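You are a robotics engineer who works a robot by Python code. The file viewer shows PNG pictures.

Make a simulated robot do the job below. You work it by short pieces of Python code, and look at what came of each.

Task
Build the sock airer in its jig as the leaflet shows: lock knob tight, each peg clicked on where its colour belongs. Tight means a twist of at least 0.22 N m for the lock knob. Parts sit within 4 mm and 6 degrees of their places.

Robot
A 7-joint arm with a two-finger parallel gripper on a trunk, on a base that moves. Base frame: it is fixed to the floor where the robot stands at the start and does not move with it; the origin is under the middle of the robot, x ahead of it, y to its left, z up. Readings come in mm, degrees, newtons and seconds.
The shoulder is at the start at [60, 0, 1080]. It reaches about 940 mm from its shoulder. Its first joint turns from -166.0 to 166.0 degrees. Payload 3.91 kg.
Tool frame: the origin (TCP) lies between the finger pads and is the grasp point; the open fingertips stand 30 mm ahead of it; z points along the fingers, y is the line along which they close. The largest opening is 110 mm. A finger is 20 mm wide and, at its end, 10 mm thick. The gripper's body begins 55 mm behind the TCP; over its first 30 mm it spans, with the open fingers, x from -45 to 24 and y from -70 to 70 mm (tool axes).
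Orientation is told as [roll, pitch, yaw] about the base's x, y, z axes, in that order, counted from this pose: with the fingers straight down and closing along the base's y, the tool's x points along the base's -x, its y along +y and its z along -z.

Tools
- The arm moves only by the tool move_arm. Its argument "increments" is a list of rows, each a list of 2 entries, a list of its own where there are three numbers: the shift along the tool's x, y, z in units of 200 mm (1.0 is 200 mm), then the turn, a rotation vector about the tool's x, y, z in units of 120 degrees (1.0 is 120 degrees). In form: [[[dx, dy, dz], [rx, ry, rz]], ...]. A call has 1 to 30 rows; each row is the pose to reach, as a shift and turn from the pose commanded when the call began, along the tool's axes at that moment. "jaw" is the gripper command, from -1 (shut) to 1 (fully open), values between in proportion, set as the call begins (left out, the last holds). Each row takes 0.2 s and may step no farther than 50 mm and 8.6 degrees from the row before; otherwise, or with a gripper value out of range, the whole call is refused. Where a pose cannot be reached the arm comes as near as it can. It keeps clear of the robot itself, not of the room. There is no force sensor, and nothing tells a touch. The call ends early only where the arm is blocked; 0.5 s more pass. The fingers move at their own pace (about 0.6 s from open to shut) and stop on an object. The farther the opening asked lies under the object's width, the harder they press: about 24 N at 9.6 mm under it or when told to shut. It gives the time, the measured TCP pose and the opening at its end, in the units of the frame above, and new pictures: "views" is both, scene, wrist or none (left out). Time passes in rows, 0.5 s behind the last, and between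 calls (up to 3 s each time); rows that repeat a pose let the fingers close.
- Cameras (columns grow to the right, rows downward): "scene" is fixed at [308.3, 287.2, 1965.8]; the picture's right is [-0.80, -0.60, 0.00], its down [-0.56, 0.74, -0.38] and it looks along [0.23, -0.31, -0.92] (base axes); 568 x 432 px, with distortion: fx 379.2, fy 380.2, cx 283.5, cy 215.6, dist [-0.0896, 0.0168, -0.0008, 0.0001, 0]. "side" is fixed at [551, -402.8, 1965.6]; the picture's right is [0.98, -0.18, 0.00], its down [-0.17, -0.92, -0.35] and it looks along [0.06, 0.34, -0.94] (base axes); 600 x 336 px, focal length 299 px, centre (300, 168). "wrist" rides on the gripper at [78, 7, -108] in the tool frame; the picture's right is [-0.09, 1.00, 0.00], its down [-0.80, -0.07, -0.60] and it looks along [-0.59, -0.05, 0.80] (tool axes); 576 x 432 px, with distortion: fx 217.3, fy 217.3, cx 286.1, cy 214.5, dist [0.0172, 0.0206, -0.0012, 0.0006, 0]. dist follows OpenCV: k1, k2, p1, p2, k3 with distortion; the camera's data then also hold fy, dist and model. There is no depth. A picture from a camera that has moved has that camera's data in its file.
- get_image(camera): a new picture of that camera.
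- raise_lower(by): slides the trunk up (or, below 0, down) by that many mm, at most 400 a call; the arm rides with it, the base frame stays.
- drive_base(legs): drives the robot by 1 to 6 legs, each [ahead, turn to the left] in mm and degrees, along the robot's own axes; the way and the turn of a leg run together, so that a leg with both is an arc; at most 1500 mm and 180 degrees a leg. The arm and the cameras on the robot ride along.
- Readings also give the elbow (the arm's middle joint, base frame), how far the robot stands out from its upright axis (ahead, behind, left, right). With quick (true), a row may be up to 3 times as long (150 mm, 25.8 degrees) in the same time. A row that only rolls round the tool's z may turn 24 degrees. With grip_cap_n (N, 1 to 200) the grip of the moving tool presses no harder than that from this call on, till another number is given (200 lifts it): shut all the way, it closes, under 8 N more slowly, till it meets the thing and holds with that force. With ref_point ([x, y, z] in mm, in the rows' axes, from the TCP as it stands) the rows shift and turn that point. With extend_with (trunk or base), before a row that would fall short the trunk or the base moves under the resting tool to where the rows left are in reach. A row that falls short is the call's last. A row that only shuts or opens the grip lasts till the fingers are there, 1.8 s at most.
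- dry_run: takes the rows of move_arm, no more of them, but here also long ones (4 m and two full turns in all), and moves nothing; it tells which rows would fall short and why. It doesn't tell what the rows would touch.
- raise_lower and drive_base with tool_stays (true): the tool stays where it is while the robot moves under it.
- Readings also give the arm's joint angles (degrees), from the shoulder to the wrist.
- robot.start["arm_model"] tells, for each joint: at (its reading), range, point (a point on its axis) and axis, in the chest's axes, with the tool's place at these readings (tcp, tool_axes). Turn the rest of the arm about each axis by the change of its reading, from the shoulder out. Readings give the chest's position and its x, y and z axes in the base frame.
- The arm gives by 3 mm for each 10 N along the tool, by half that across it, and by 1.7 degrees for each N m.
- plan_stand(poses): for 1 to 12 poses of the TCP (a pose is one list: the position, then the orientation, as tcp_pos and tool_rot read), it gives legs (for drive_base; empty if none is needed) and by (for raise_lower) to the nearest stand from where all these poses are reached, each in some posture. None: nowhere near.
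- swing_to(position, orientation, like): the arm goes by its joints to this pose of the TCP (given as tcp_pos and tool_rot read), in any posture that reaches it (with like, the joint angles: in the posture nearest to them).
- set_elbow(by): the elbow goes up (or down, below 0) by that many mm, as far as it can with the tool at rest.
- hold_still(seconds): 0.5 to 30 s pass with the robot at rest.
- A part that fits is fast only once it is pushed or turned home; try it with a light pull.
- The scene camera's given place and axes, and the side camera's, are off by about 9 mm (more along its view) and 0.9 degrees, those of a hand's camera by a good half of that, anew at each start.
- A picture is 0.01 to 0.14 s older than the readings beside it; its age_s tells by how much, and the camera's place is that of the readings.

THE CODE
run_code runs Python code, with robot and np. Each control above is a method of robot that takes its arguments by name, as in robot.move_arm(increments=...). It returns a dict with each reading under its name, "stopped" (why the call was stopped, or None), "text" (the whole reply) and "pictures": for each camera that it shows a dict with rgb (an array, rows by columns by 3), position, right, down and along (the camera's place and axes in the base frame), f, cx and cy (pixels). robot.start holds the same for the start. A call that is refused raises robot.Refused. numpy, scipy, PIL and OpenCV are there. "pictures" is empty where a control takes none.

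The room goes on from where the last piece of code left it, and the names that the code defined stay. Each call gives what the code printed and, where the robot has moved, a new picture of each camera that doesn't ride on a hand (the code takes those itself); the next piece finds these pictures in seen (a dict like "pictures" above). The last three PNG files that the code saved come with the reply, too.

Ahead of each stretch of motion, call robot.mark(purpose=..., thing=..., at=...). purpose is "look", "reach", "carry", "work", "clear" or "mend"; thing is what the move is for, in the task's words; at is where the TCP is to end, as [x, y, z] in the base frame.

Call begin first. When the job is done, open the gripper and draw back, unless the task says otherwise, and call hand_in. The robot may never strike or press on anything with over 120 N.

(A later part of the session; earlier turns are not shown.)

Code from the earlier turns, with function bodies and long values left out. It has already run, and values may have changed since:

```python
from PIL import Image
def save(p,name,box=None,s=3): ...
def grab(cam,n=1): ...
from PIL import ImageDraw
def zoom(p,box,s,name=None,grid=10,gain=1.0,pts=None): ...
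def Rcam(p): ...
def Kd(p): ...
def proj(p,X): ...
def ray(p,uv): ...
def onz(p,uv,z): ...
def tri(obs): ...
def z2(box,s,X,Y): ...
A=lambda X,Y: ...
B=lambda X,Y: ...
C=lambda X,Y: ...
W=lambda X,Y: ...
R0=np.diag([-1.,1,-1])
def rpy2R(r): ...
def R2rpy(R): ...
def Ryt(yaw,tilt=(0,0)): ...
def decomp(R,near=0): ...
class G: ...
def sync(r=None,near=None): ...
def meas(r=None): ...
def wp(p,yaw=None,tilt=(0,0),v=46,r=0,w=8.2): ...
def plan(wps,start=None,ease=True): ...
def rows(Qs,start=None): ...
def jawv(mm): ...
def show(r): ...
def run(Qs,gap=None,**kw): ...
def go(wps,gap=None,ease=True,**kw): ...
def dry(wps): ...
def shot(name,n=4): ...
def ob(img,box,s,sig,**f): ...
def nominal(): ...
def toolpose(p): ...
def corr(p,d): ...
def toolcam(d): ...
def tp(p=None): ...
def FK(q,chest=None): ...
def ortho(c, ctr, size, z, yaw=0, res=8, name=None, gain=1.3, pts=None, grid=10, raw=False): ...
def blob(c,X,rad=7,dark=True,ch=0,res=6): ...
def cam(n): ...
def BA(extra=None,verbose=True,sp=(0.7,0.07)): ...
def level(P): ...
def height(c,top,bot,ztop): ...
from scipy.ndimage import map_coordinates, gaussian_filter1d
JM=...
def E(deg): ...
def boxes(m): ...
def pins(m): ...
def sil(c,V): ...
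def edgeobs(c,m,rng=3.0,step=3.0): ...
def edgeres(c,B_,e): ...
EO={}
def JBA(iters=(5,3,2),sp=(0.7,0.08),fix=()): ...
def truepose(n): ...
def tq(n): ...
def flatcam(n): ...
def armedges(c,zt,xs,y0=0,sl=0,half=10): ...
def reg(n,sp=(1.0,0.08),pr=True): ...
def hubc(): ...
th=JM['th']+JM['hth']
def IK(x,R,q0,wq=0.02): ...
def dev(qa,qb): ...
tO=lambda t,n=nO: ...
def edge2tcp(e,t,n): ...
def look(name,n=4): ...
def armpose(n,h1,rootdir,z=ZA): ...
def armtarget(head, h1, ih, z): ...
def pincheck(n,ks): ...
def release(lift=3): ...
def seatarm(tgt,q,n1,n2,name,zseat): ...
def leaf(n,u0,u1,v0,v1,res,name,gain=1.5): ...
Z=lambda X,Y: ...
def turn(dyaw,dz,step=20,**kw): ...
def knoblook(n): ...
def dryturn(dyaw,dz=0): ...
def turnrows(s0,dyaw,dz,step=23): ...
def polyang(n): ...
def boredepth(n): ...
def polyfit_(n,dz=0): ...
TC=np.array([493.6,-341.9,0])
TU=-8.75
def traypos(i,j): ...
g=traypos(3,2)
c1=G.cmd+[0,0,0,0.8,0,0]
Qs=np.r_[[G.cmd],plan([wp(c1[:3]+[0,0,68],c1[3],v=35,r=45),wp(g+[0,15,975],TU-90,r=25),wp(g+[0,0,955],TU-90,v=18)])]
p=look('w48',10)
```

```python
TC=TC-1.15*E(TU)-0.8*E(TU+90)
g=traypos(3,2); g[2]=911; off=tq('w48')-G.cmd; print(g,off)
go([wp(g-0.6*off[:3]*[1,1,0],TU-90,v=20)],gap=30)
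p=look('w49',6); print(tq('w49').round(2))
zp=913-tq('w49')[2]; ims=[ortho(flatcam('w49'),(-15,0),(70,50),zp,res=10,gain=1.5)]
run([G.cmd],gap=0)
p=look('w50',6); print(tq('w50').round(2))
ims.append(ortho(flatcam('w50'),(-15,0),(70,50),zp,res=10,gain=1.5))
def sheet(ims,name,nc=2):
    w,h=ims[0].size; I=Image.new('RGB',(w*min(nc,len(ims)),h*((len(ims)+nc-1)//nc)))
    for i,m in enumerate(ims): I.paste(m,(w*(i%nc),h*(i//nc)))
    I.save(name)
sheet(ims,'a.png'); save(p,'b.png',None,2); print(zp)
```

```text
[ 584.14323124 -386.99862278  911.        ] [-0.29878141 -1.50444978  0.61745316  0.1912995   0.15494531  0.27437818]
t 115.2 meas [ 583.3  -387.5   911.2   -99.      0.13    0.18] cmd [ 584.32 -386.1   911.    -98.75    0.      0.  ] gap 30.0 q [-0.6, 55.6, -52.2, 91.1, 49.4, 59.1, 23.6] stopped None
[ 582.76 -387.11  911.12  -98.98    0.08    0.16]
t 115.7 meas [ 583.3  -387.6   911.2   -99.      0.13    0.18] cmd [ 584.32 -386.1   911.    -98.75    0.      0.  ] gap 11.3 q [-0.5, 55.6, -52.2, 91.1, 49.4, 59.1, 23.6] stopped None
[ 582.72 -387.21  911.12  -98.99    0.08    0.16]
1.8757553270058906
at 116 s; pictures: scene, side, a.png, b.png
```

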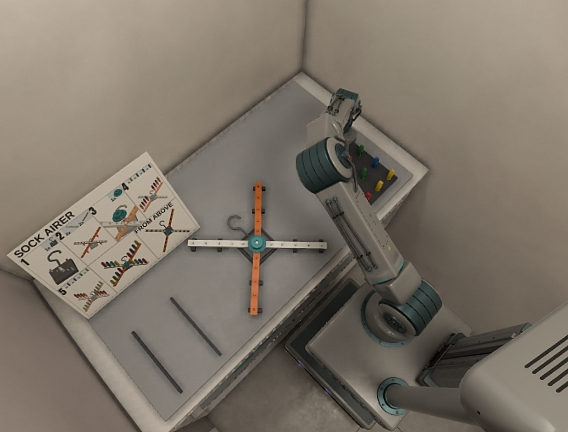

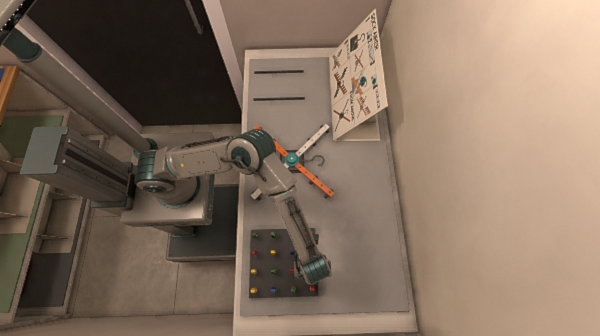

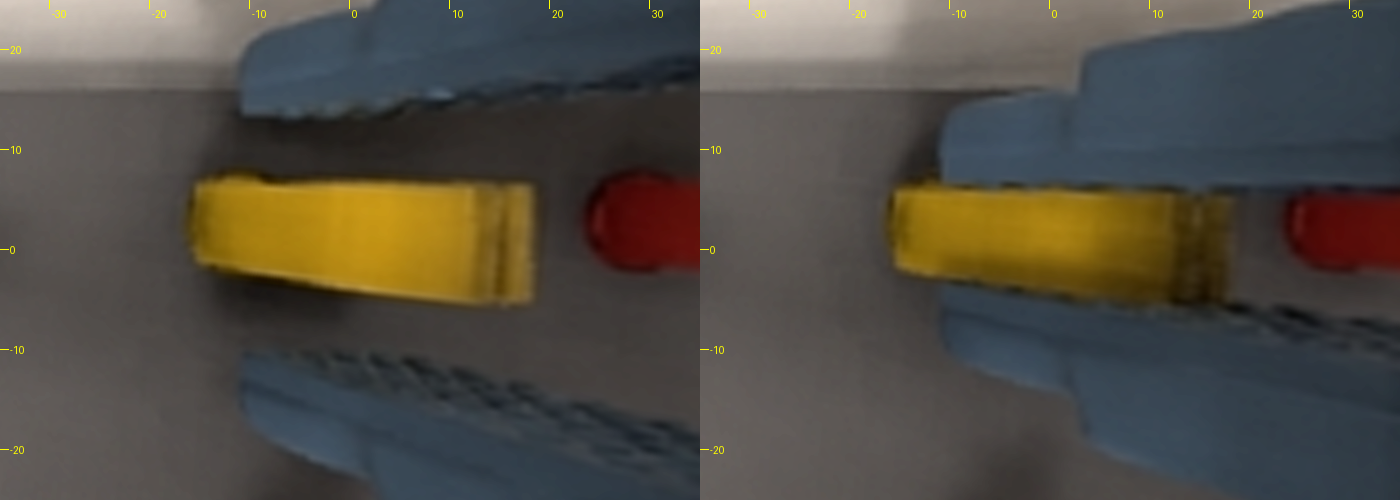

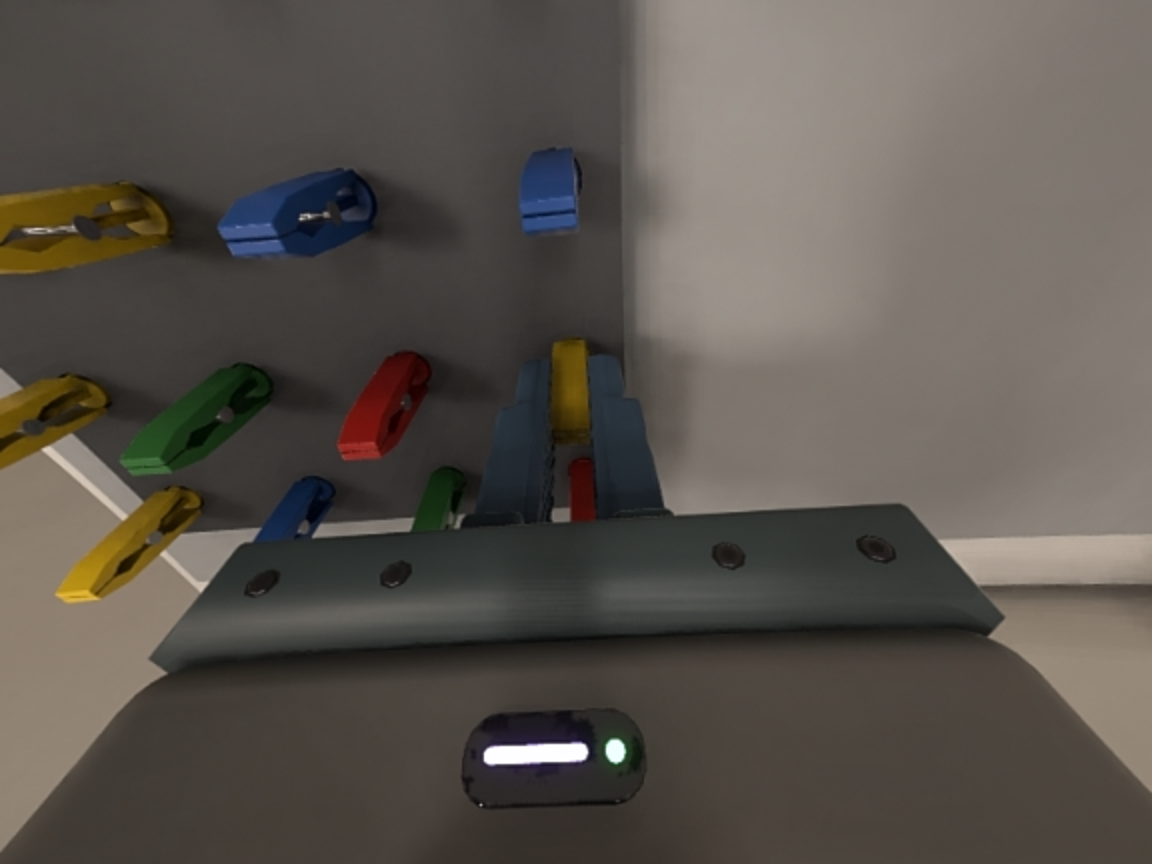

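```python
ARM={'Of':dict(h=th-90-0.5,o=np.array([588.0,27.5,0])),'On':dict(h=th+90-0.5,o=np.array([588.0,27.5,0])),'Wf':dict(h=th-0.5,o=np.array([588.0,27.5,0])),'Wn':dict(h=th-180-0.5,o=np.array([588.0,27.5,0]))}
def stud(a,k): return ARM[a]['o']+(75+40*k)*E(ARM[a]['h'])
S=stud('Of',3); ya=ARM['Of']['h']
robot.mark(purpose='carry',thing='yellow peg to the far orange arm, outer stud',at=[float(v) for v in(*S[:2].round(1),930)])
go([wp(G.cmd[:3]+[0,0,78],G.cmd[3],v=32,r=28),wp(S+[0,0,989],ya,r=22),wp(S+[0,0,965],ya,v=16)])
p=look('w51',8); q=reg('w51'); save(p,'a.png',None,2)
sheet([ortho(cam('w51'),S-35*E(ya),(130,56),z,yaw=ya,res=10,gain=1.5,pts=[stud('Of',k) for k in range(4)]) for z in(870.5,877.5)],'b.png',1)
sheet([ortho(flatcam(n),(-15,0),(70,40),zp,res=10,gain=1.6) for n in('w50','w51')],'c.png')
```

```text
t 118.3 meas [ 702.4  -131.2   966.6   -54.4     0.12   -0.16] cmd [ 701.66 -130.95  965.    -54.35    0.      0.  ] gap 11.3 q [-27.8, 46.3, -47.5, 91.7, 38.5, 59.4, 14.5] stopped None
reg w51 18 rms 0.14 d [ 0.66  0.02  0.18  0.01 -0.   -0.02] pose [ 703.07 -131.34  965.98  -54.4     0.15   -0.13] -cmd [ 1.42 -0.39  0.98 -0.05  0.15 -0.13]
at 118 s; pictures: scene, side, a.png, b.png, c.png
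```

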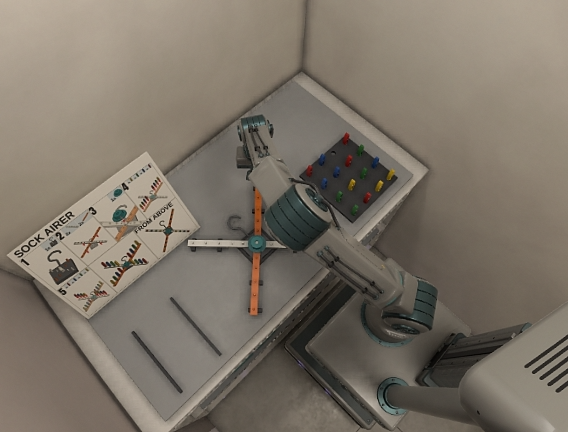

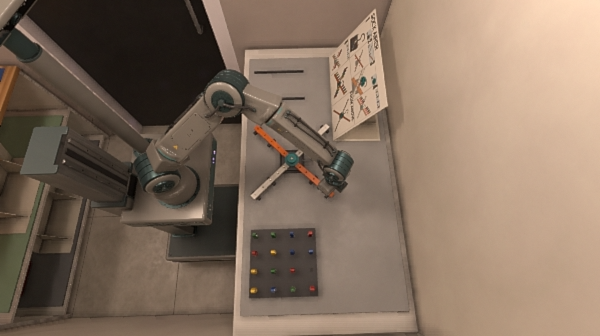

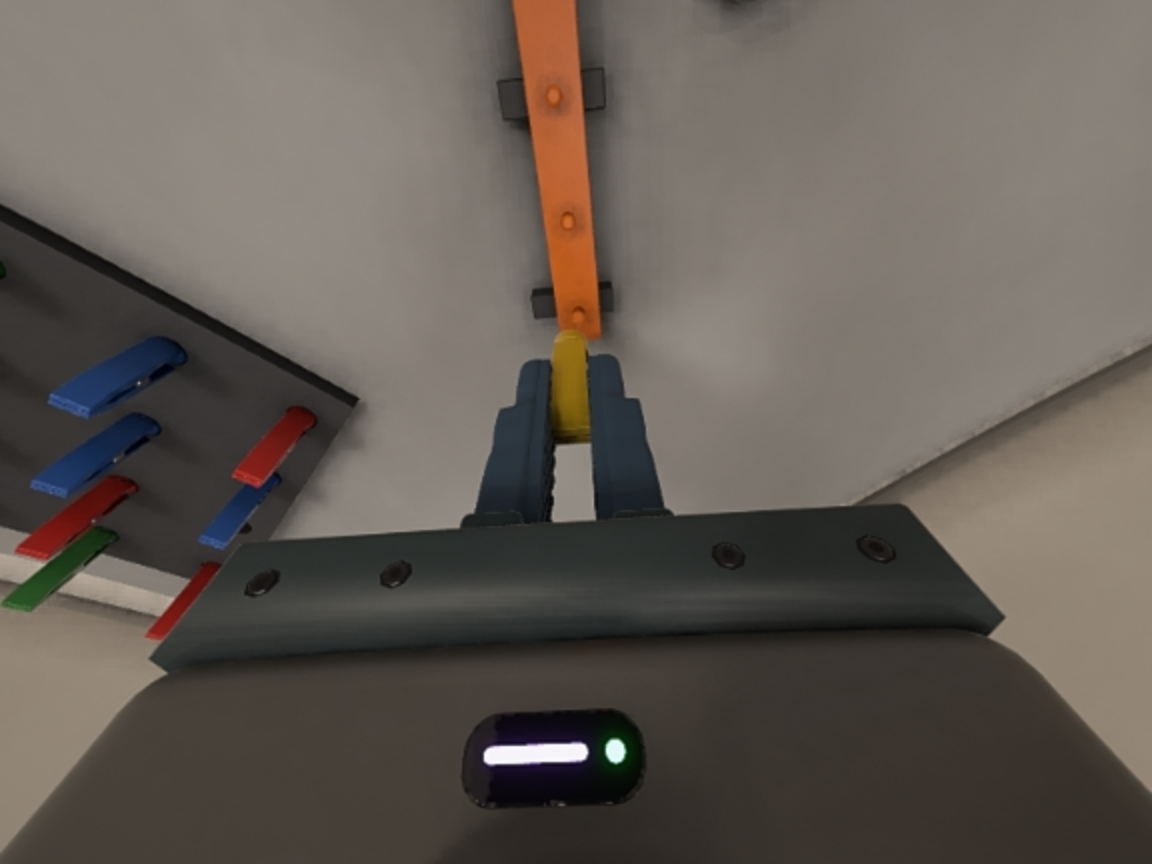

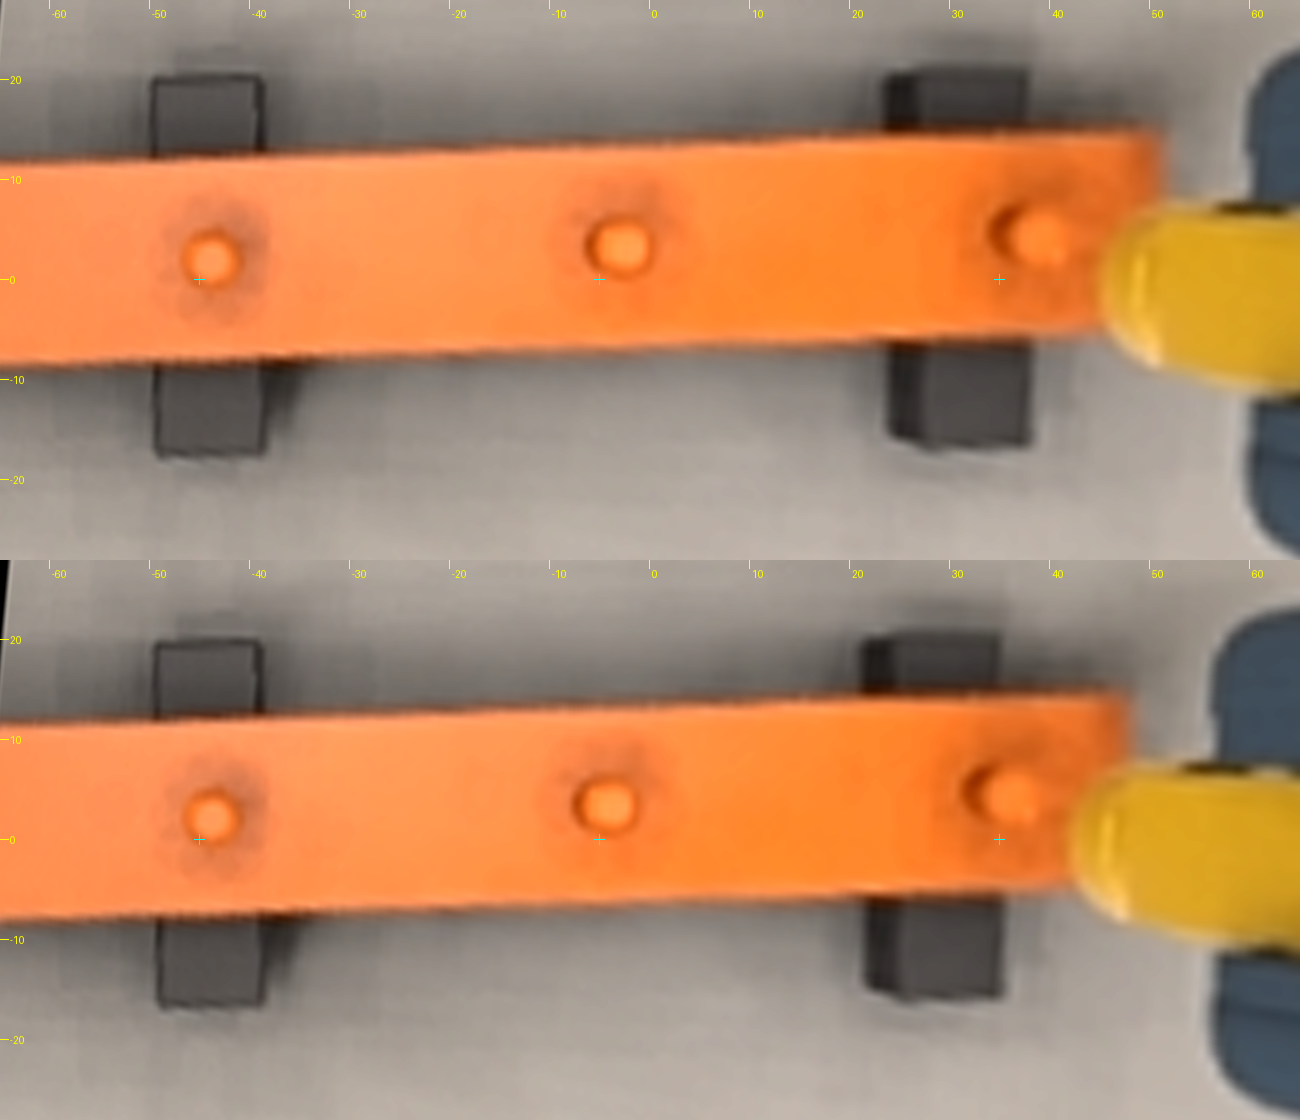

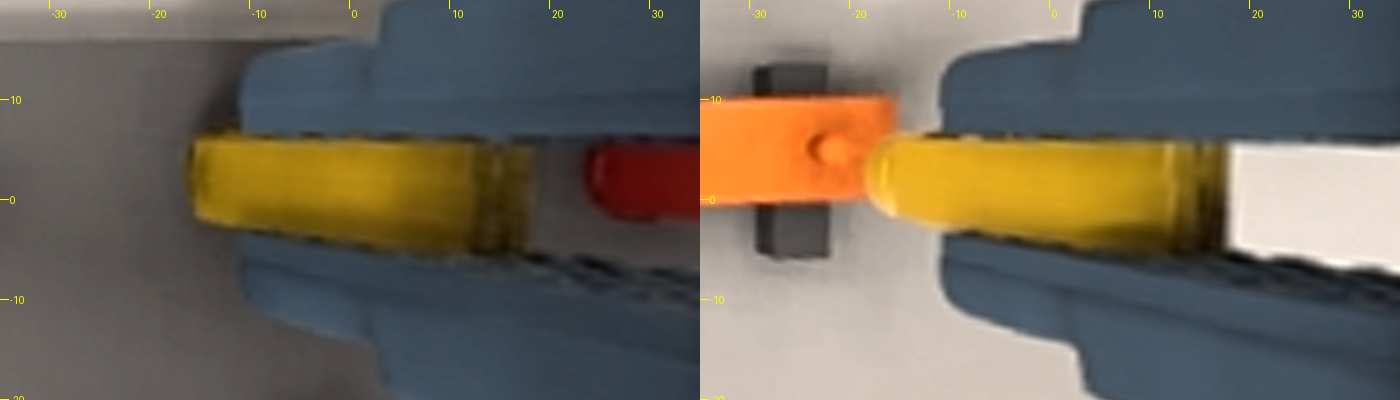

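```python
ZT=870.5; ZS=877.5
def samp(c,X,g):
    uv=proj(c,X); return np.array([map_coordinates(g[...,j],[uv[:,1],uv[:,0]],order=1,mode='nearest') for j in range(3)]).T
def circfit(c,X0,R,angs,rng=2.0,mode='abs',d=0.45,step=0.1):
    g=c['rgb'].astype(np.float32); U=np.array([E(a) for a in angs]); best=np.array(X0,float)
    for r_,st_ in((rng,0.4),(0.5,step)):
        o=np.arange(-r_,r_+1e-6,st_); O=np.array([[a,b,0] for a in o for b in o])+best
        Pi=(O[:,None]+(R-d)*U).reshape(-1,3); Po=(O[:,None]+(R+d)*U).reshape(-1,3)
        df=(samp(c,Pi,g)-samp(c,Po,g)).reshape(len(O),len(U),3)
        sc=np.sqrt(np.linalg.norm(df,axis=2)).mean(1) if mode=='abs' else (np.sign(df.sum(2))*np.sqrt(np.abs(df.sum(2)))).mean(1)
        best=O[sc.argmax()]
    return best,sc.max()
def armline(c,a,r0,r1):
    A_=ARM[a]; e1=E(A_['h']); e2=E(A_['h']+90); g=c['rgb'].astype(np.float32); out=[]; s=np.arange(-4,4.01,0.1)
    for r in np.arange(r0,r1,2.0):
        ys=[]
        for sg in(-1,1):
            X=A_['o']+r*e1+(sg*(10+s))[:,None]*e2+[0,0,ZT]; pr=samp(c,X,g); f=pr[:,0]
            gr=-gaussian_filter1d(f,3,order=1); k=5+np.argmax(gr[5:-5]); ys.append(sg*(10+s[k]))
        out.append([r,np.mean(ys),ys[1]-ys[0]])
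    out=np.array(out); ok=np.abs(out[:,2]-20.1)<0.9
    for it in range(3):
        if ok.sum()<4: return None
        k=np.polyfit(out[ok,0],out[ok,1],1); ok&=np.abs(np.polyval(k,out[:,0])-out[:,1])<0.35
    return k,int(ok.sum()),len(ok),np.median(out[ok,2])
def measure(n,a,k,zb,pr=True,img='a.png',refs=None):
    c=cam(n); x,Rt=truepose(n); A_=ARM[a]; yaw=tq(n)[3]
    side=np.sign(E(yaw)@E(A_['h']))   # +1: camera on the hub side
    rk=75+40*k; r0,r1=(max(rk-92,34),rk-13) if side>0 else (rk+13,min(rk+92,208))
    if r1-r0<10: r0,r1=r0-4,r1
    L=armline(c,a,r0,r1)
    if L and r1-r0>=20:
        kk=L[0]; rm=(r0+r1)/2; dh=np.degrees(kk[0])*(1 if r1-r0>50 else 0.3)
        pm=A_['o']+rm*E(A_['h'])+np.polyval(kk,rm)*E(A_['h']+90); A_['h']+=dh; A_['o']=pm-rm*E(A_['h'])
    e1=E(A_['h']); e2=E(A_['h']+90)
    if refs is None: refs=[r for r in(43,75,115,155,195) if 25<side*(rk-r)<85]
    found=[];al=[]
    for r in refs:
        X,sc=circfit(c,A_['o']+r*e1+[0,0,ZS],2.35,np.arange(0,360,15),mode='bright'); d=X-(A_['o']+r*e1); found.append(X); al.append(d@e1)
        if pr: print(' ref',r,'along',round(d@e1,2),'lat',round(d@e2,2),'score',round(sc,1))
    if al: A_['o']=A_['o']+np.mean(al)*e1
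    fc=flatcam(n); f,sc=circfit(fc,[0,0,zb],6.0,np.arange(115,246,6.5),rng=2.8,d=0.6)
    foot=x+Rt@R0@f; S=stud(a,k); err=foot-S; err[2]=foot[2]-ZS
    if pr: print(' line',None if not L else(np.round([np.degrees(L[0][0]),np.polyval(L[0],rk)],2),L[1:3],round(L[3],2)),'arm',A_['o'].round(2),round(A_['h'],2),'\n foot',f.round(2),round(sc,1),'ERR',err.round(2),'along/lat',round(err@e1,2),round(err@e2,2))
    if img:
        ring=lambda X,R,an:[np.array(X)+R*E(t) for t in an]
        i1=ortho(c,S-42*E(yaw),(110,34),ZS,yaw=yaw,res=10,gain=1.5 if a[0]=='O' else 1.1,pts=[A_['o']+r*e1 for r in(43,75,115,155,195)])
        i2=ortho(fc,(8,0),(34,34),zb,res=10,gain=1.5 if a[0]=='O' else 1.2,pts=ring(f,6,(120,150,180,210,240)))
        I=Image.new('RGB',(1440,340)); I.paste(i1,(0,0)); I.paste(i2,(1100,0)); I.save(img)
    return err
ARM['Of']['h']+=1.5; ARM['Of']['o']=ARM['Of']['o']+1.2*E(ya)-0.8*E(ya+90)
err=measure('w51','Of',3,-60.5,refs=[115,155,195])
```

```text
ref 115 along 0.22 lat -0.04 score 5.7
 ref 155 along -0.24 lat 0.18 score 7.8
 ref 195 along -0.1 lat -0.3 score 6.1
 line (array([0.26, 0.22]), (40, 40), np.float64(20.0)) arm [587.51  25.7    0.  ] -52.59 
 foot [ -0.4  -1.  -60.5] 4.9 ERR [-3.8  -2.24 27.98] along/lat -0.53 -4.38
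at 118 s; pictures: a.png
```

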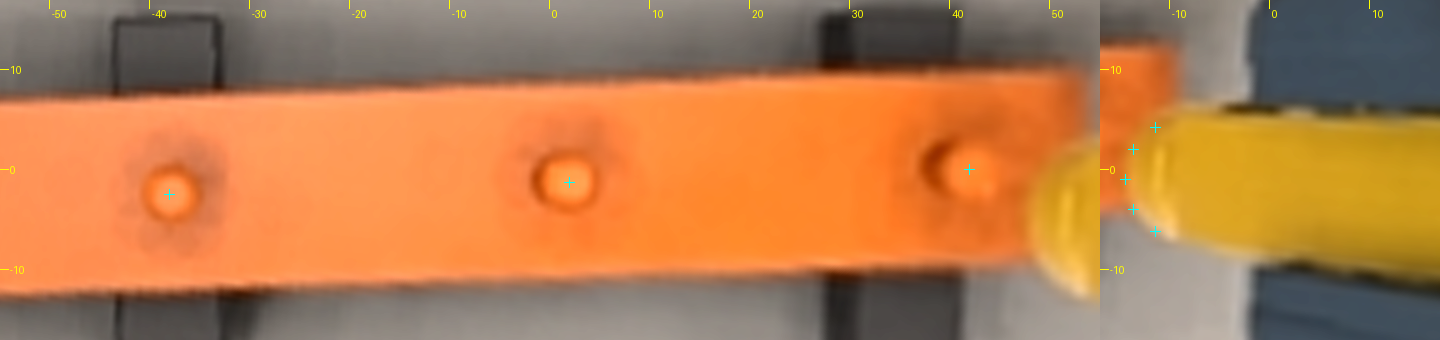

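```python
def bigfoot(n,zb,f=(0,0),name=None,gain=1.4):
    I=ortho(flatcam(n),(0,0),(26,22),zb,res=26,gain=gain,grid=2); d=ImageDraw.Draw(I); w,h=I.size
    for t in np.arange(90,271,6):
        P=np.array(f[:2])+6*E(t)[:2]; x=P[0]*26+(w-1)/2; y=-P[1]*26+(h-1)/2; d.ellipse([x-1.5,y-1.5,x+1.5,y+1.5],fill=(0,0,255))
    if name: I.save(name)
    return I
sheet([bigfoot('w51',-60.5),bigfoot('w50',-50.0)],'a.png')
```

```text
at 118 s; pictures: a.png
```

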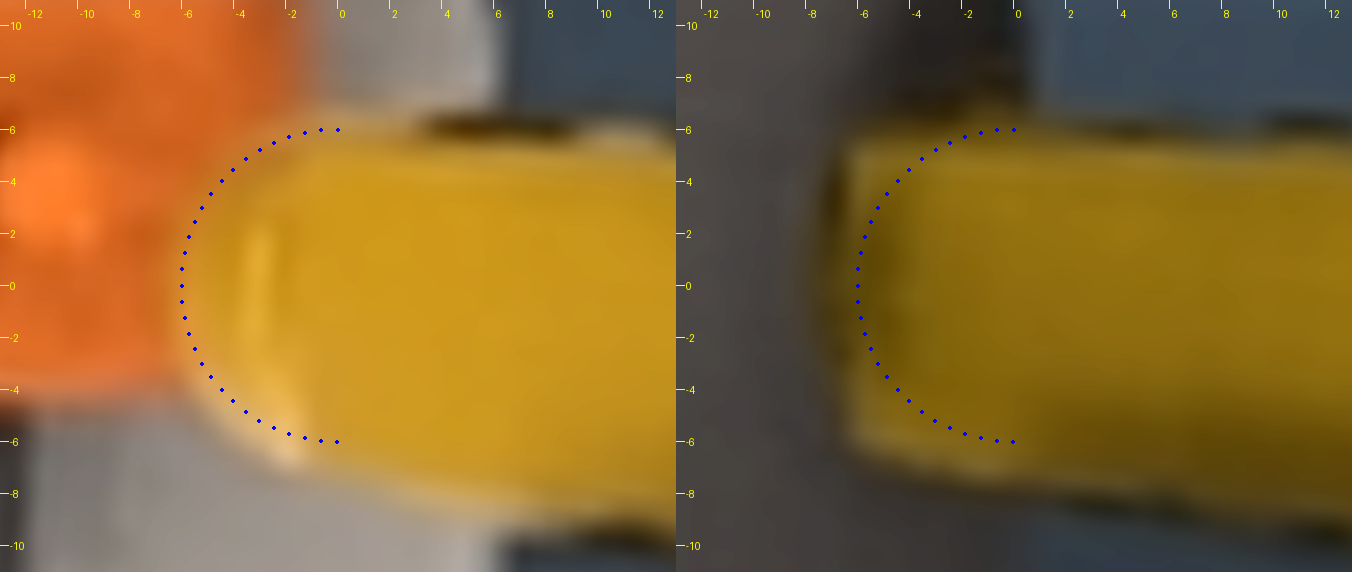

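```python
def footx(n,zb):
    fc=flatcam(n); g=fc['rgb'].astype(np.float32); U=np.array([E(a) for a in np.arange(148,213,8)]); o=np.arange(-2.2,2.21,0.05)
    O=np.c_[o,np.full(len(o),-0.15),np.full(len(o),zb)]
    df=(samp(fc,(O[:,None]+5.3*U).reshape(-1,3),g)-samp(fc,(O[:,None]+6.7*U).reshape(-1,3),g)).reshape(len(o),len(U),3)
    sc=gaussian_filter1d(np.linalg.norm(df.mean(1),axis=1),4); xf=o[sc.argmax()]
    s=np.arange(-1,7,0.05); pr=np.mean([samp(fc,np.c_[s,np.full(len(s),y),np.full(len(s),zb+62.4)],g) for y in(-2,-1,0,1,2)],0)
    gr=np.linalg.norm(gaussian_filter1d(pr,6,axis=0,order=1),axis=1); xt=s[10+gr[10:-10].argmax()]-3.0
    return xf,xt,sc.max()
def measure(n,a,k,zb,pr=True,img='a.png',refs=None,x0=None):
    c=cam(n); x,Rt=truepose(n); A_=ARM[a]; yaw=tq(n)[3]
    side=np.sign(E(yaw)@E(A_['h']))
    rk=75+40*k; r0,r1=(max(rk-92,34),rk-13) if side>0 else (rk+13,min(rk+92,208))
    if r1-r0<10: r0,r1=rk-2,208
    L=armline(c,a,r0,r1)
    if L:
        kk=L[0]; rm=(r0+r1)/2; dh=np.degrees(kk[0])*(1 if r1-r0>50 else 0)
        pm=A_['o']+rm*E(A_['h'])+np.polyval(kk,rm)*E(A_['h']+90); A_['h']+=dh; A_['o']=pm-rm*E(A_['h'])
    e1=E(A_['h']); e2=E(A_['h']+90)
    if refs is None: refs=[r for r in(43,75,115,155,195) if 25<side*(rk-r)<85]
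    al=[]
    for r in refs:
        X,sc=circfit(c,A_['o']+r*e1+[0,0,ZS],2.35,np.arange(0,360,15),mode='bright'); d=X-(A_['o']+r*e1)
        if abs(d@e2)<0.6: al.append(d@e1)
        if pr: print(' ref',r,'along',round(d@e1,2),'lat',round(d@e2,2),'score',round(sc,1))
    if al: A_['o']=A_['o']+np.mean(al)*e1
    xf,xt,sc=footx(n,zb); f=np.array([(0.5*(xf+xt) if abs(xf-xt)<0.9 else xf) if x0 is None else x0,-0.15,zb]); G.f=f
    foot=x+Rt@R0@f; S=stud(a,k); err=foot-S; err[2]=foot[2]-ZS; G.spread=(np.ptp(al) if al else -1,abs(xf-xt),len(al),L[1] if L else 0)
    if pr: print(' line',None if not L else(np.round([np.degrees(L[0][0]),np.polyval(L[0],rk)],2),L[1:3],round(L[3],2)),'arm',A_['o'].round(2),round(A_['h'],2),'\n foot x',round(xf,2),'top x',round(xt,2),'score',round(sc,1),'ERR',err.round(2),'along/lat',round(err@e1,2),round(err@e2,2))
    if img:
        i1=ortho(c,S-37*E(yaw),(110,34),ZS,yaw=yaw,res=10,gain=1.5 if a[0]=='O' else 1.1,pts=[A_['o']+r*e1 for r in(43,75,115,155,195)])
        i2=bigfoot(n,zb,f).resize((402,340)); I=Image.new('RGB',(1502,340)); I.paste(i1,(0,0)); I.paste(i2,(1100,0)); I.save(img)
    return err
err=measure('w51','Of',3,-60.5,refs=[115,155,195])
t=G.cmd.copy(); t[:2]-=err[:2]; t[2]-=err[2]-3.2; t[3]=ARM['Of']['h']
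go([wp(t[:3]+[0,0,9],t[3],v=14,r=5),wp(t[:3],t[3],v=8)],ease=False)
p=look('w52',8); q=reg('w52'); err=measure('w52','Of',3,-60.5)
```

```text
ref 115 along 0.28 lat 0.04 score 5.7
 ref 155 along -0.24 lat 0.18 score 7.8
 ref 195 along -0.04 lat -0.22 score 6.1
 line (array([-0.,  0.]), (40, 40), np.float64(19.95)) arm [587.51  25.7    0.  ] -52.6 
 foot x -0.55 top x -0.2 score 22.0 ERR [-3.09 -1.77 27.98] along/lat -0.47 -3.53
t 119.4 meas [ 705.  -128.4  941.1  -52.6    0.2   -0.1] cmd [ 704.75 -129.19  940.22  -52.6     0.      0.  ] gap 11.3 q [-27.6, 48.8, -46.8, 92.1, 40.9, 57.5, 11.5] stopped None
reg w52 19 rms 0.19 d [ 0.51  0.75  0.17  0.02 -0.01  0.  ] pose [ 705.47 -128.98  941.41  -52.57    0.23   -0.08] -cmd [ 0.72  0.21  1.19  0.02  0.23 -0.08]
 ref 115 along 0.3 lat -0.1 score 5.9
 ref 155 along -0.28 lat -0.04 score 8.1
 line (array([-0.04, -0.01]), (40, 40), np.float64(19.9)) arm [587.63  25.78   0.  ] -52.64 
 foot x -0.45 top x -0.15 score 23.8 ERR [-0.71  0.62  3.41] along/lat -0.93 -0.19
at 119 s; pictures: scene, side, a.png
```

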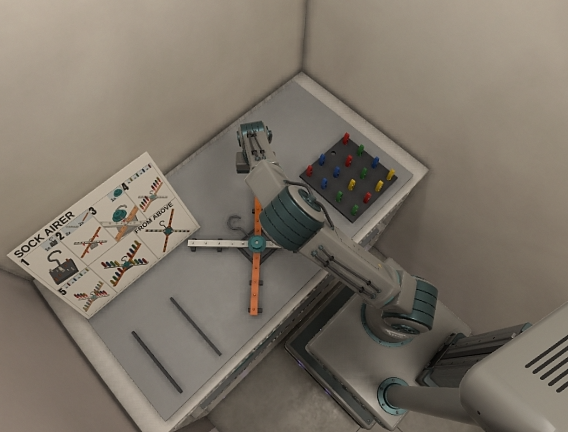

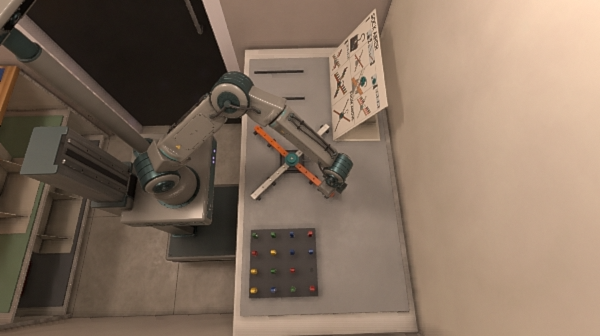

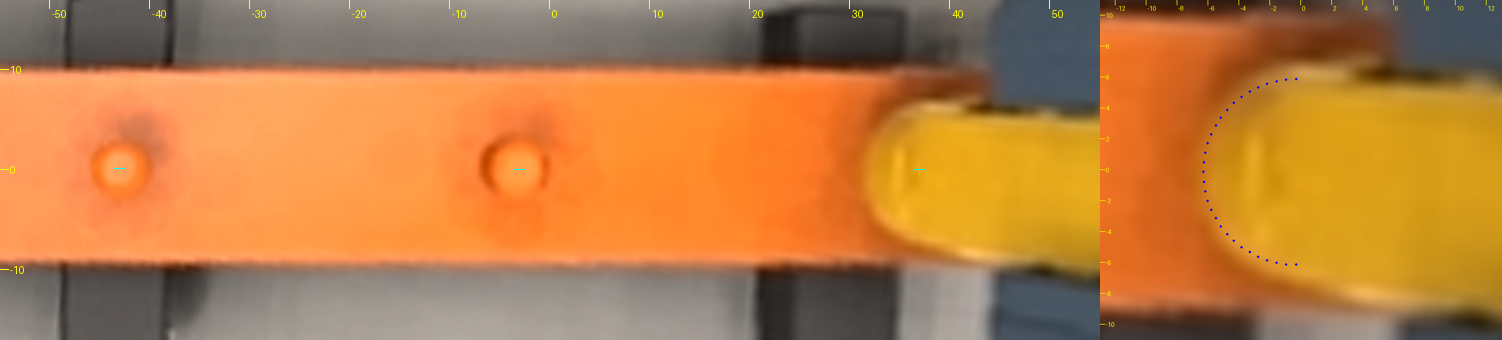

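```python
robot.mark(purpose='work',thing='click the yellow peg onto its stud',at=[706.2,-129.6,931])
c1=G.cmd.copy(); c1[:2]-=err[:2]
run([c1+[0,0,-d,0,0,0] for d in(1,2.5,5,8,10.4)])
p=look('w53',8); q=reg('w53'); err=measure('w53','Of',3,-60.5)
```

```text
t 120.8 meas [ 704.4  -130.3   934.9   -52.6     0.26   -0.18] cmd [ 705.46 -129.81  929.82  -52.6     0.      0.  ] gap 11.3 q [-27.0, 49.4, -46.2, 92.2, 41.3, 56.7, 11.0] stopped None
reg w53 19 rms 0.12 d [ 0.89 -0.15  0.37  0.   -0.02  0.01] pose [ 705.17 -130.32  934.69  -52.61    0.31   -0.2 ] -cmd [-0.29 -0.51  4.88 -0.02  0.31 -0.2 ]
 ref 115 along 0.48 lat 0.14 score 6.4
 ref 155 along -0.08 lat 0.06 score 8.1
 line (array([-0.46, -1.18]), (40, 40), np.float64(19.9)) arm [588.04  25.84   0.  ] -53.09 
 foot x 1.9 top x -0.15 score 17.6 ERR [ 1.28 -1.5  -3.31] along/lat 1.97 0.12
at 121 s; pictures: scene, side, a.png
```

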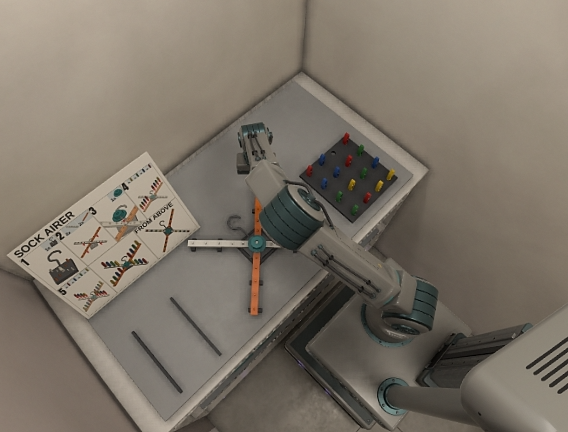

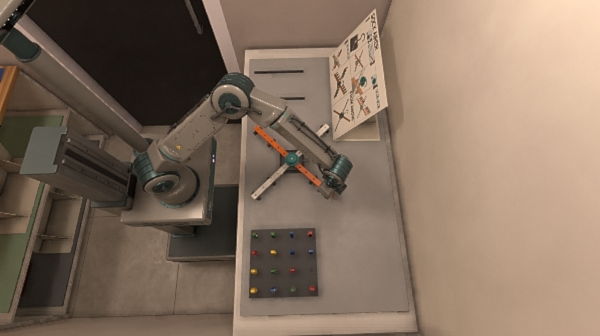

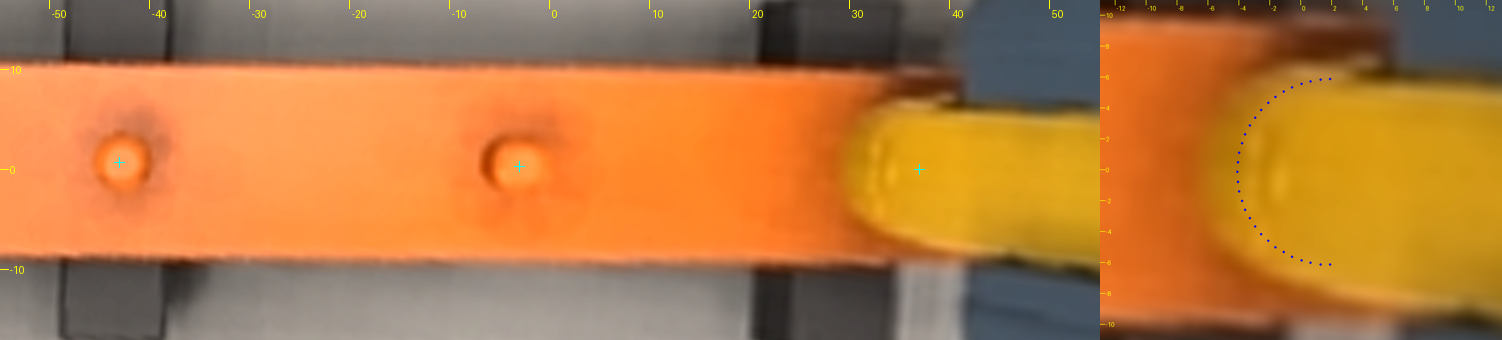

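```python
run([G.cmd+[0,0,-d,0,0,0] for d in(2.5,5)])
p=look('w54',8); q=reg('w54'); err=measure('w54','Of',3,-60.5,x0=-0.3)
sheet([ortho(flatcam(n),(-15,0),(70,30),zp,res=10,gain=1.6) for n in('w52','w53','w54')],'b.png')
```

```text
t 121.4 meas [ 705.6  -129.5   931.7   -52.6     0.26   -0.18] cmd [ 705.46 -129.81  924.82  -52.6     0.      0.  ] gap 11.3 q [-26.8, 49.6, -45.9, 92.3, 41.5, 56.4, 10.9] stopped None
reg w54 17 rms 0.11 d [-0.11  0.51 -0.    0.01 -0.    0.01] pose [ 705.2  -130.31  932.08  -52.55    0.37   -0.23] -cmd [-0.27 -0.5   7.27  0.04  0.37 -0.23]
 ref 115 along 0.36 lat -0.02 score 5.9
 ref 155 along -0.16 lat 0.12 score 8.0
 line (array([0.08, 0.12]), (40, 40), np.float64(20.0)) arm [587.97  25.66   0.  ] -53.01 
 foot x -0.8 top x -0.15 score 22.5 ERR [-0.16  0.32 -5.92] along/lat -0.36 0.07
at 121 s; pictures: scene, side, a.png, b.png
```

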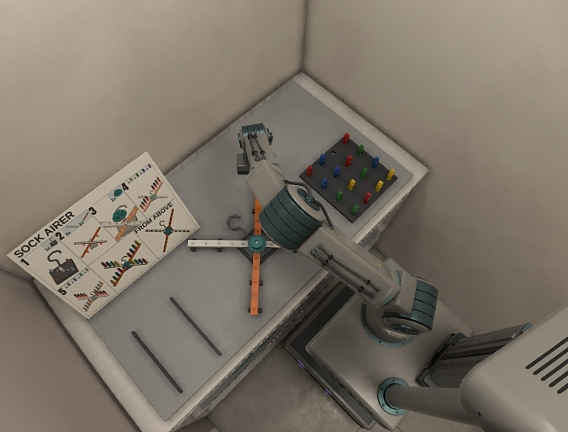

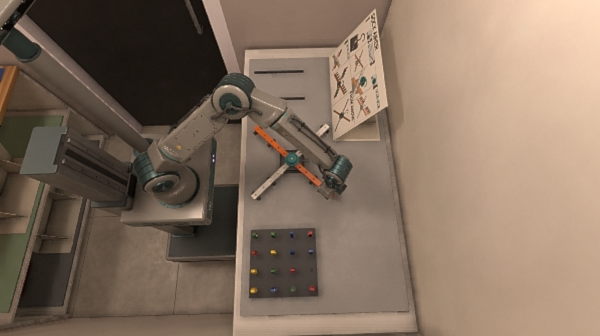

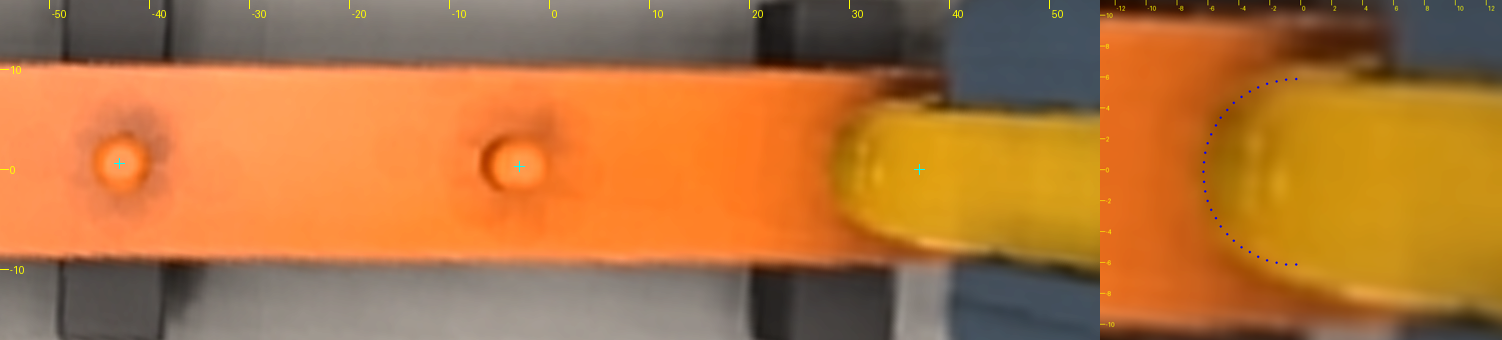

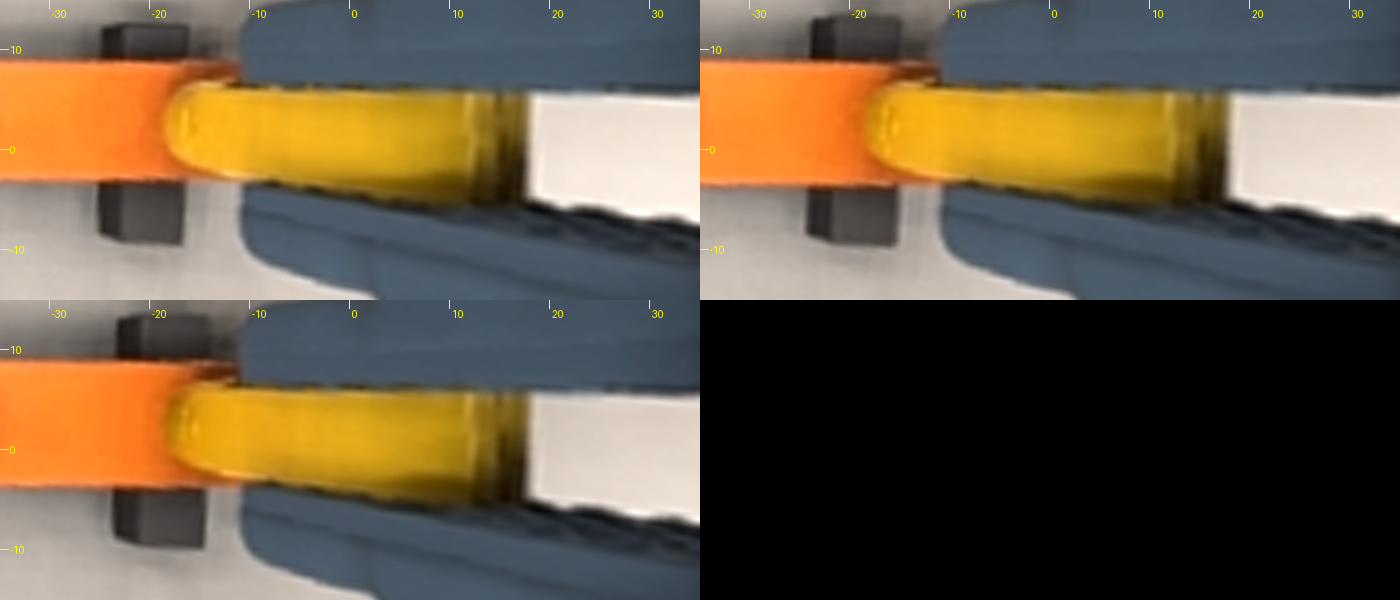

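```python
run([G.cmd+[0,0,-d,0,0,0] for d in(1.5,3)])
p=look('w55',8); q=reg('w55'); err=measure('w55','Of',3,-60.5,x0=-0.3)
def relh(n,a,k):
    # camera height over the arm, from the spacing of the arm's own features (supports and width)
    c=cam(n); x,R=truepose(n); B_=boxes(JM); e=EO[n]; return x[2]
sheet([ortho(flatcam(n),(-35,0),(140,30),zp,res=10,gain=1.6) for n in('w53','w54','w55')],'b.png',1)
```

```text
t 122.0 meas [ 705.6  -129.6   931.6   -52.6     0.32   -0.26] cmd [ 705.46 -129.81  921.82  -52.6     0.      0.  ] gap 11.3 q [-26.8, 49.6, -45.9, 92.2, 41.6, 56.3, 10.9] stopped None
reg w55 19 rms 0.11 d [-0.13  0.44  0.07  0.01  0.01 -0.  ] pose [ 705.17 -130.4   931.88  -52.57    0.4    -0.29] -cmd [-0.3  -0.6  10.07  0.03  0.4  -0.29]
 ref 115 along 0.28 lat 0.04 score 5.9
 ref 155 along -0.16 lat 0.12 score 8.0
 line (array([-0.02, -0.03]), (40, 40), np.float64(20.0)) arm [588.05  25.64   0.  ] -53.03 
 foot x -0.75 top x -0.15 score 24.3 ERR [-0.14  0.32 -6.11] along/lat -0.34 0.08
at 122 s; pictures: scene, side, a.png, b.png
```

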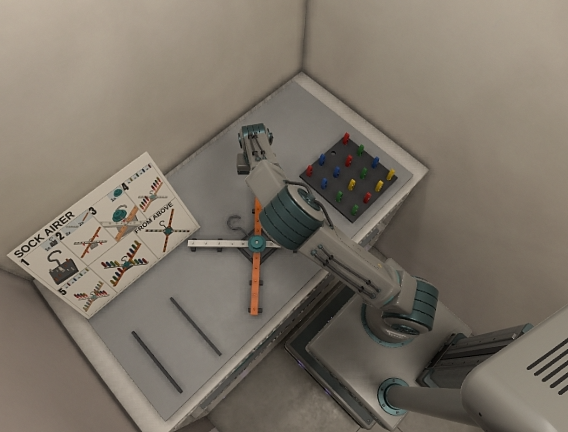

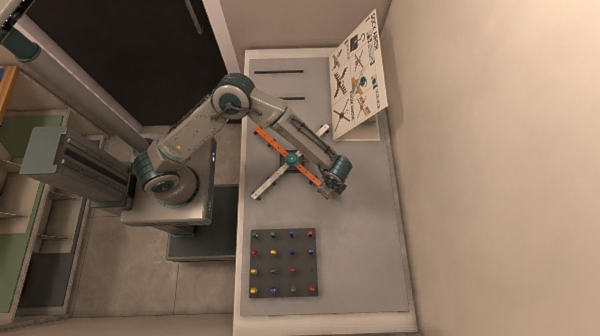

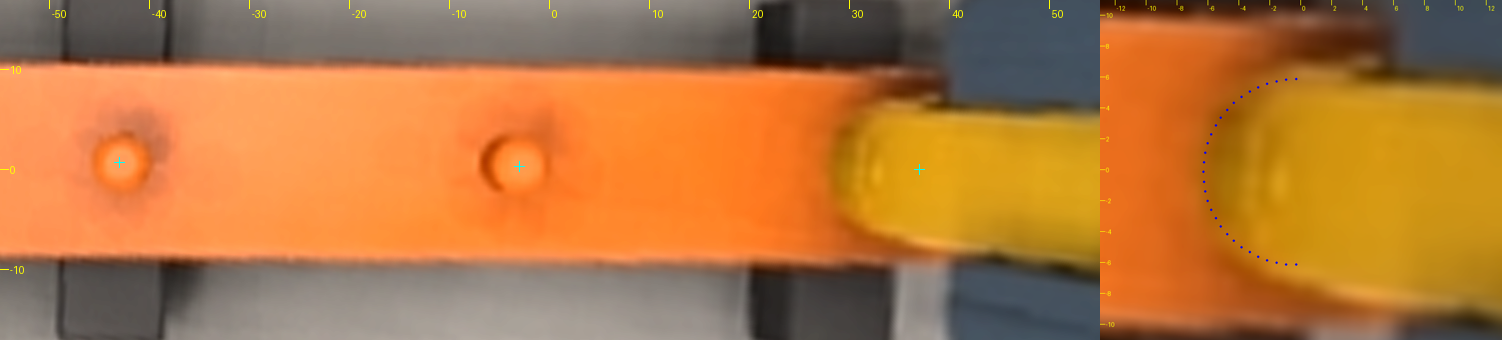

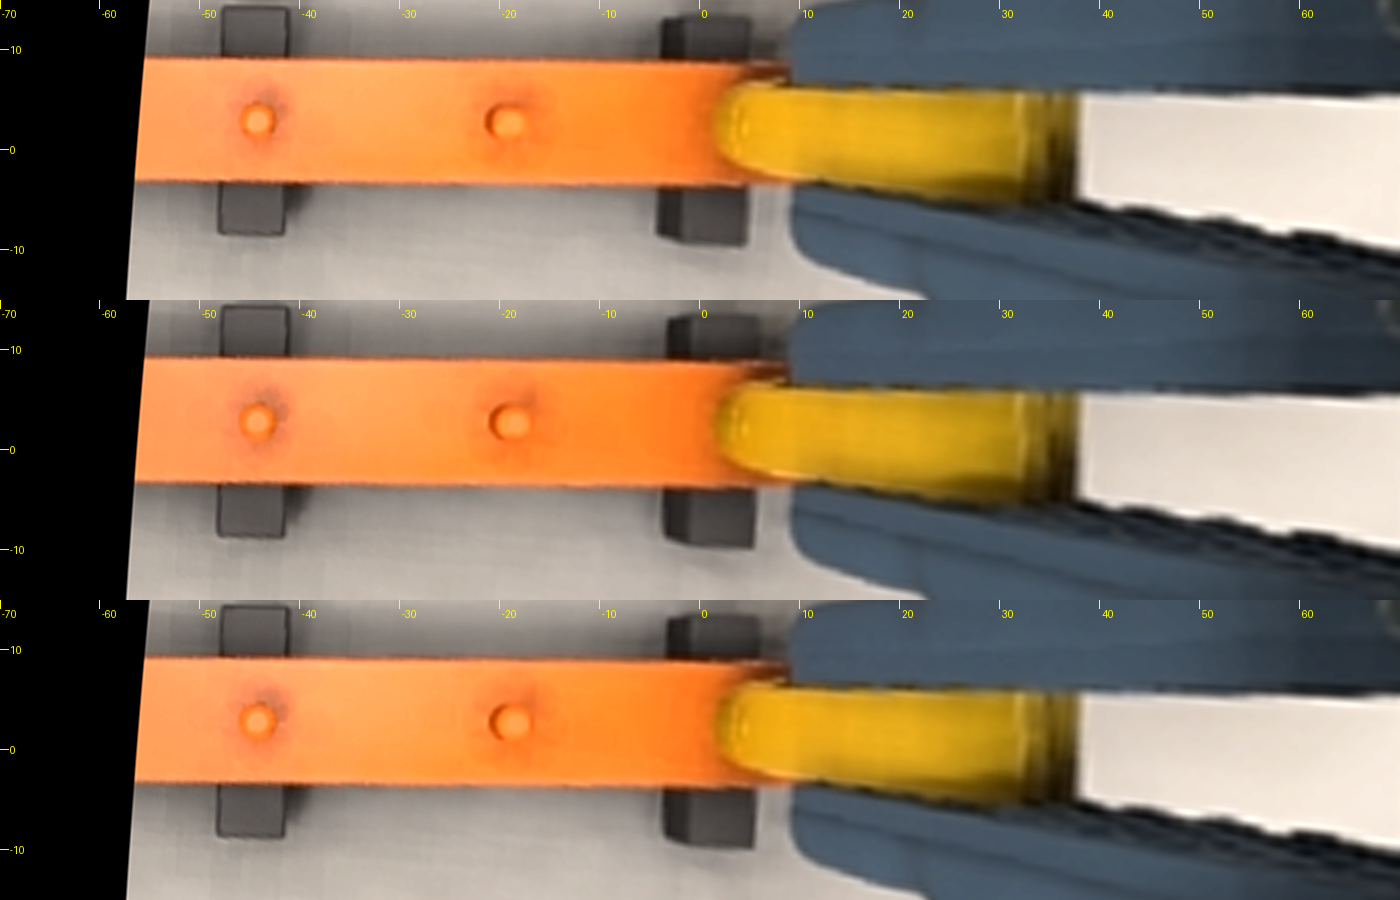

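```python
robot.mark(purpose='work',thing='check the yellow peg with a light pull',at=[705.2,-130.4,935])
run([G.cmd+[0,0,d,0,0,0] for d in(6,10.5,12.3)])
p=look('w56',8); q=reg('w56'); err=measure('w56','Of',3,-60.5,x0=-0.3)
sheet([ortho(flatcam(n),(-35,0),(110,44),-61,res=12,gain=1.5) for n in('w53','w55','w56')],'b.png',1)
for n in('w53','w55','w56'):
    print(n,[circfit(flatcam(n),[x,0,-54.5],2.35,np.arange(0,360,15),mode='bright')[0].round(2) for x in(-40,-80)])
```

```text
t 123.0 meas [ 704.2  -130.1   933.7   -52.6     0.14   -0.02] cmd [ 705.46 -129.81  934.12  -52.6     0.      0.  ] gap 11.3 q [-27.0, 49.3, -46.0, 92.3, 41.1, 56.6, 11.2] stopped None
reg w56 20 rms 0.17 d [ 0.9   0.25  0.31  0.   -0.02  0.01] pose [ 705.1  -130.12  933.79  -52.62    0.14   -0.11] -cmd [-0.37 -0.32 -0.32 -0.03  0.14 -0.11]
 ref 115 along 0.06 lat 0.08 score 6.3
 ref 155 along -0.16 lat 0.12 score 8.0
 line (array([-0.11, -0.26]), (40, 40), np.float64(20.1)) arm [588.12  25.75   0.  ] -53.15 
 foot x -0.8 top x -0.15 score 23.5 ERR [-0.16  0.45 -4.21] along/lat -0.46 0.14
w53 [array([-41. ,   0.3, -54.5]), array([-79.8,   0.6, -54.5])]
w55 [array([-40.2,   0.2, -54.5]), array([-79.7,   0.5, -54.5])]
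w56 [array([-40.4,   0.3, -54.5]), array([-79.8,   0.6, -54.5])]
at 123 s; pictures: scene, side, a.png, b.png
```

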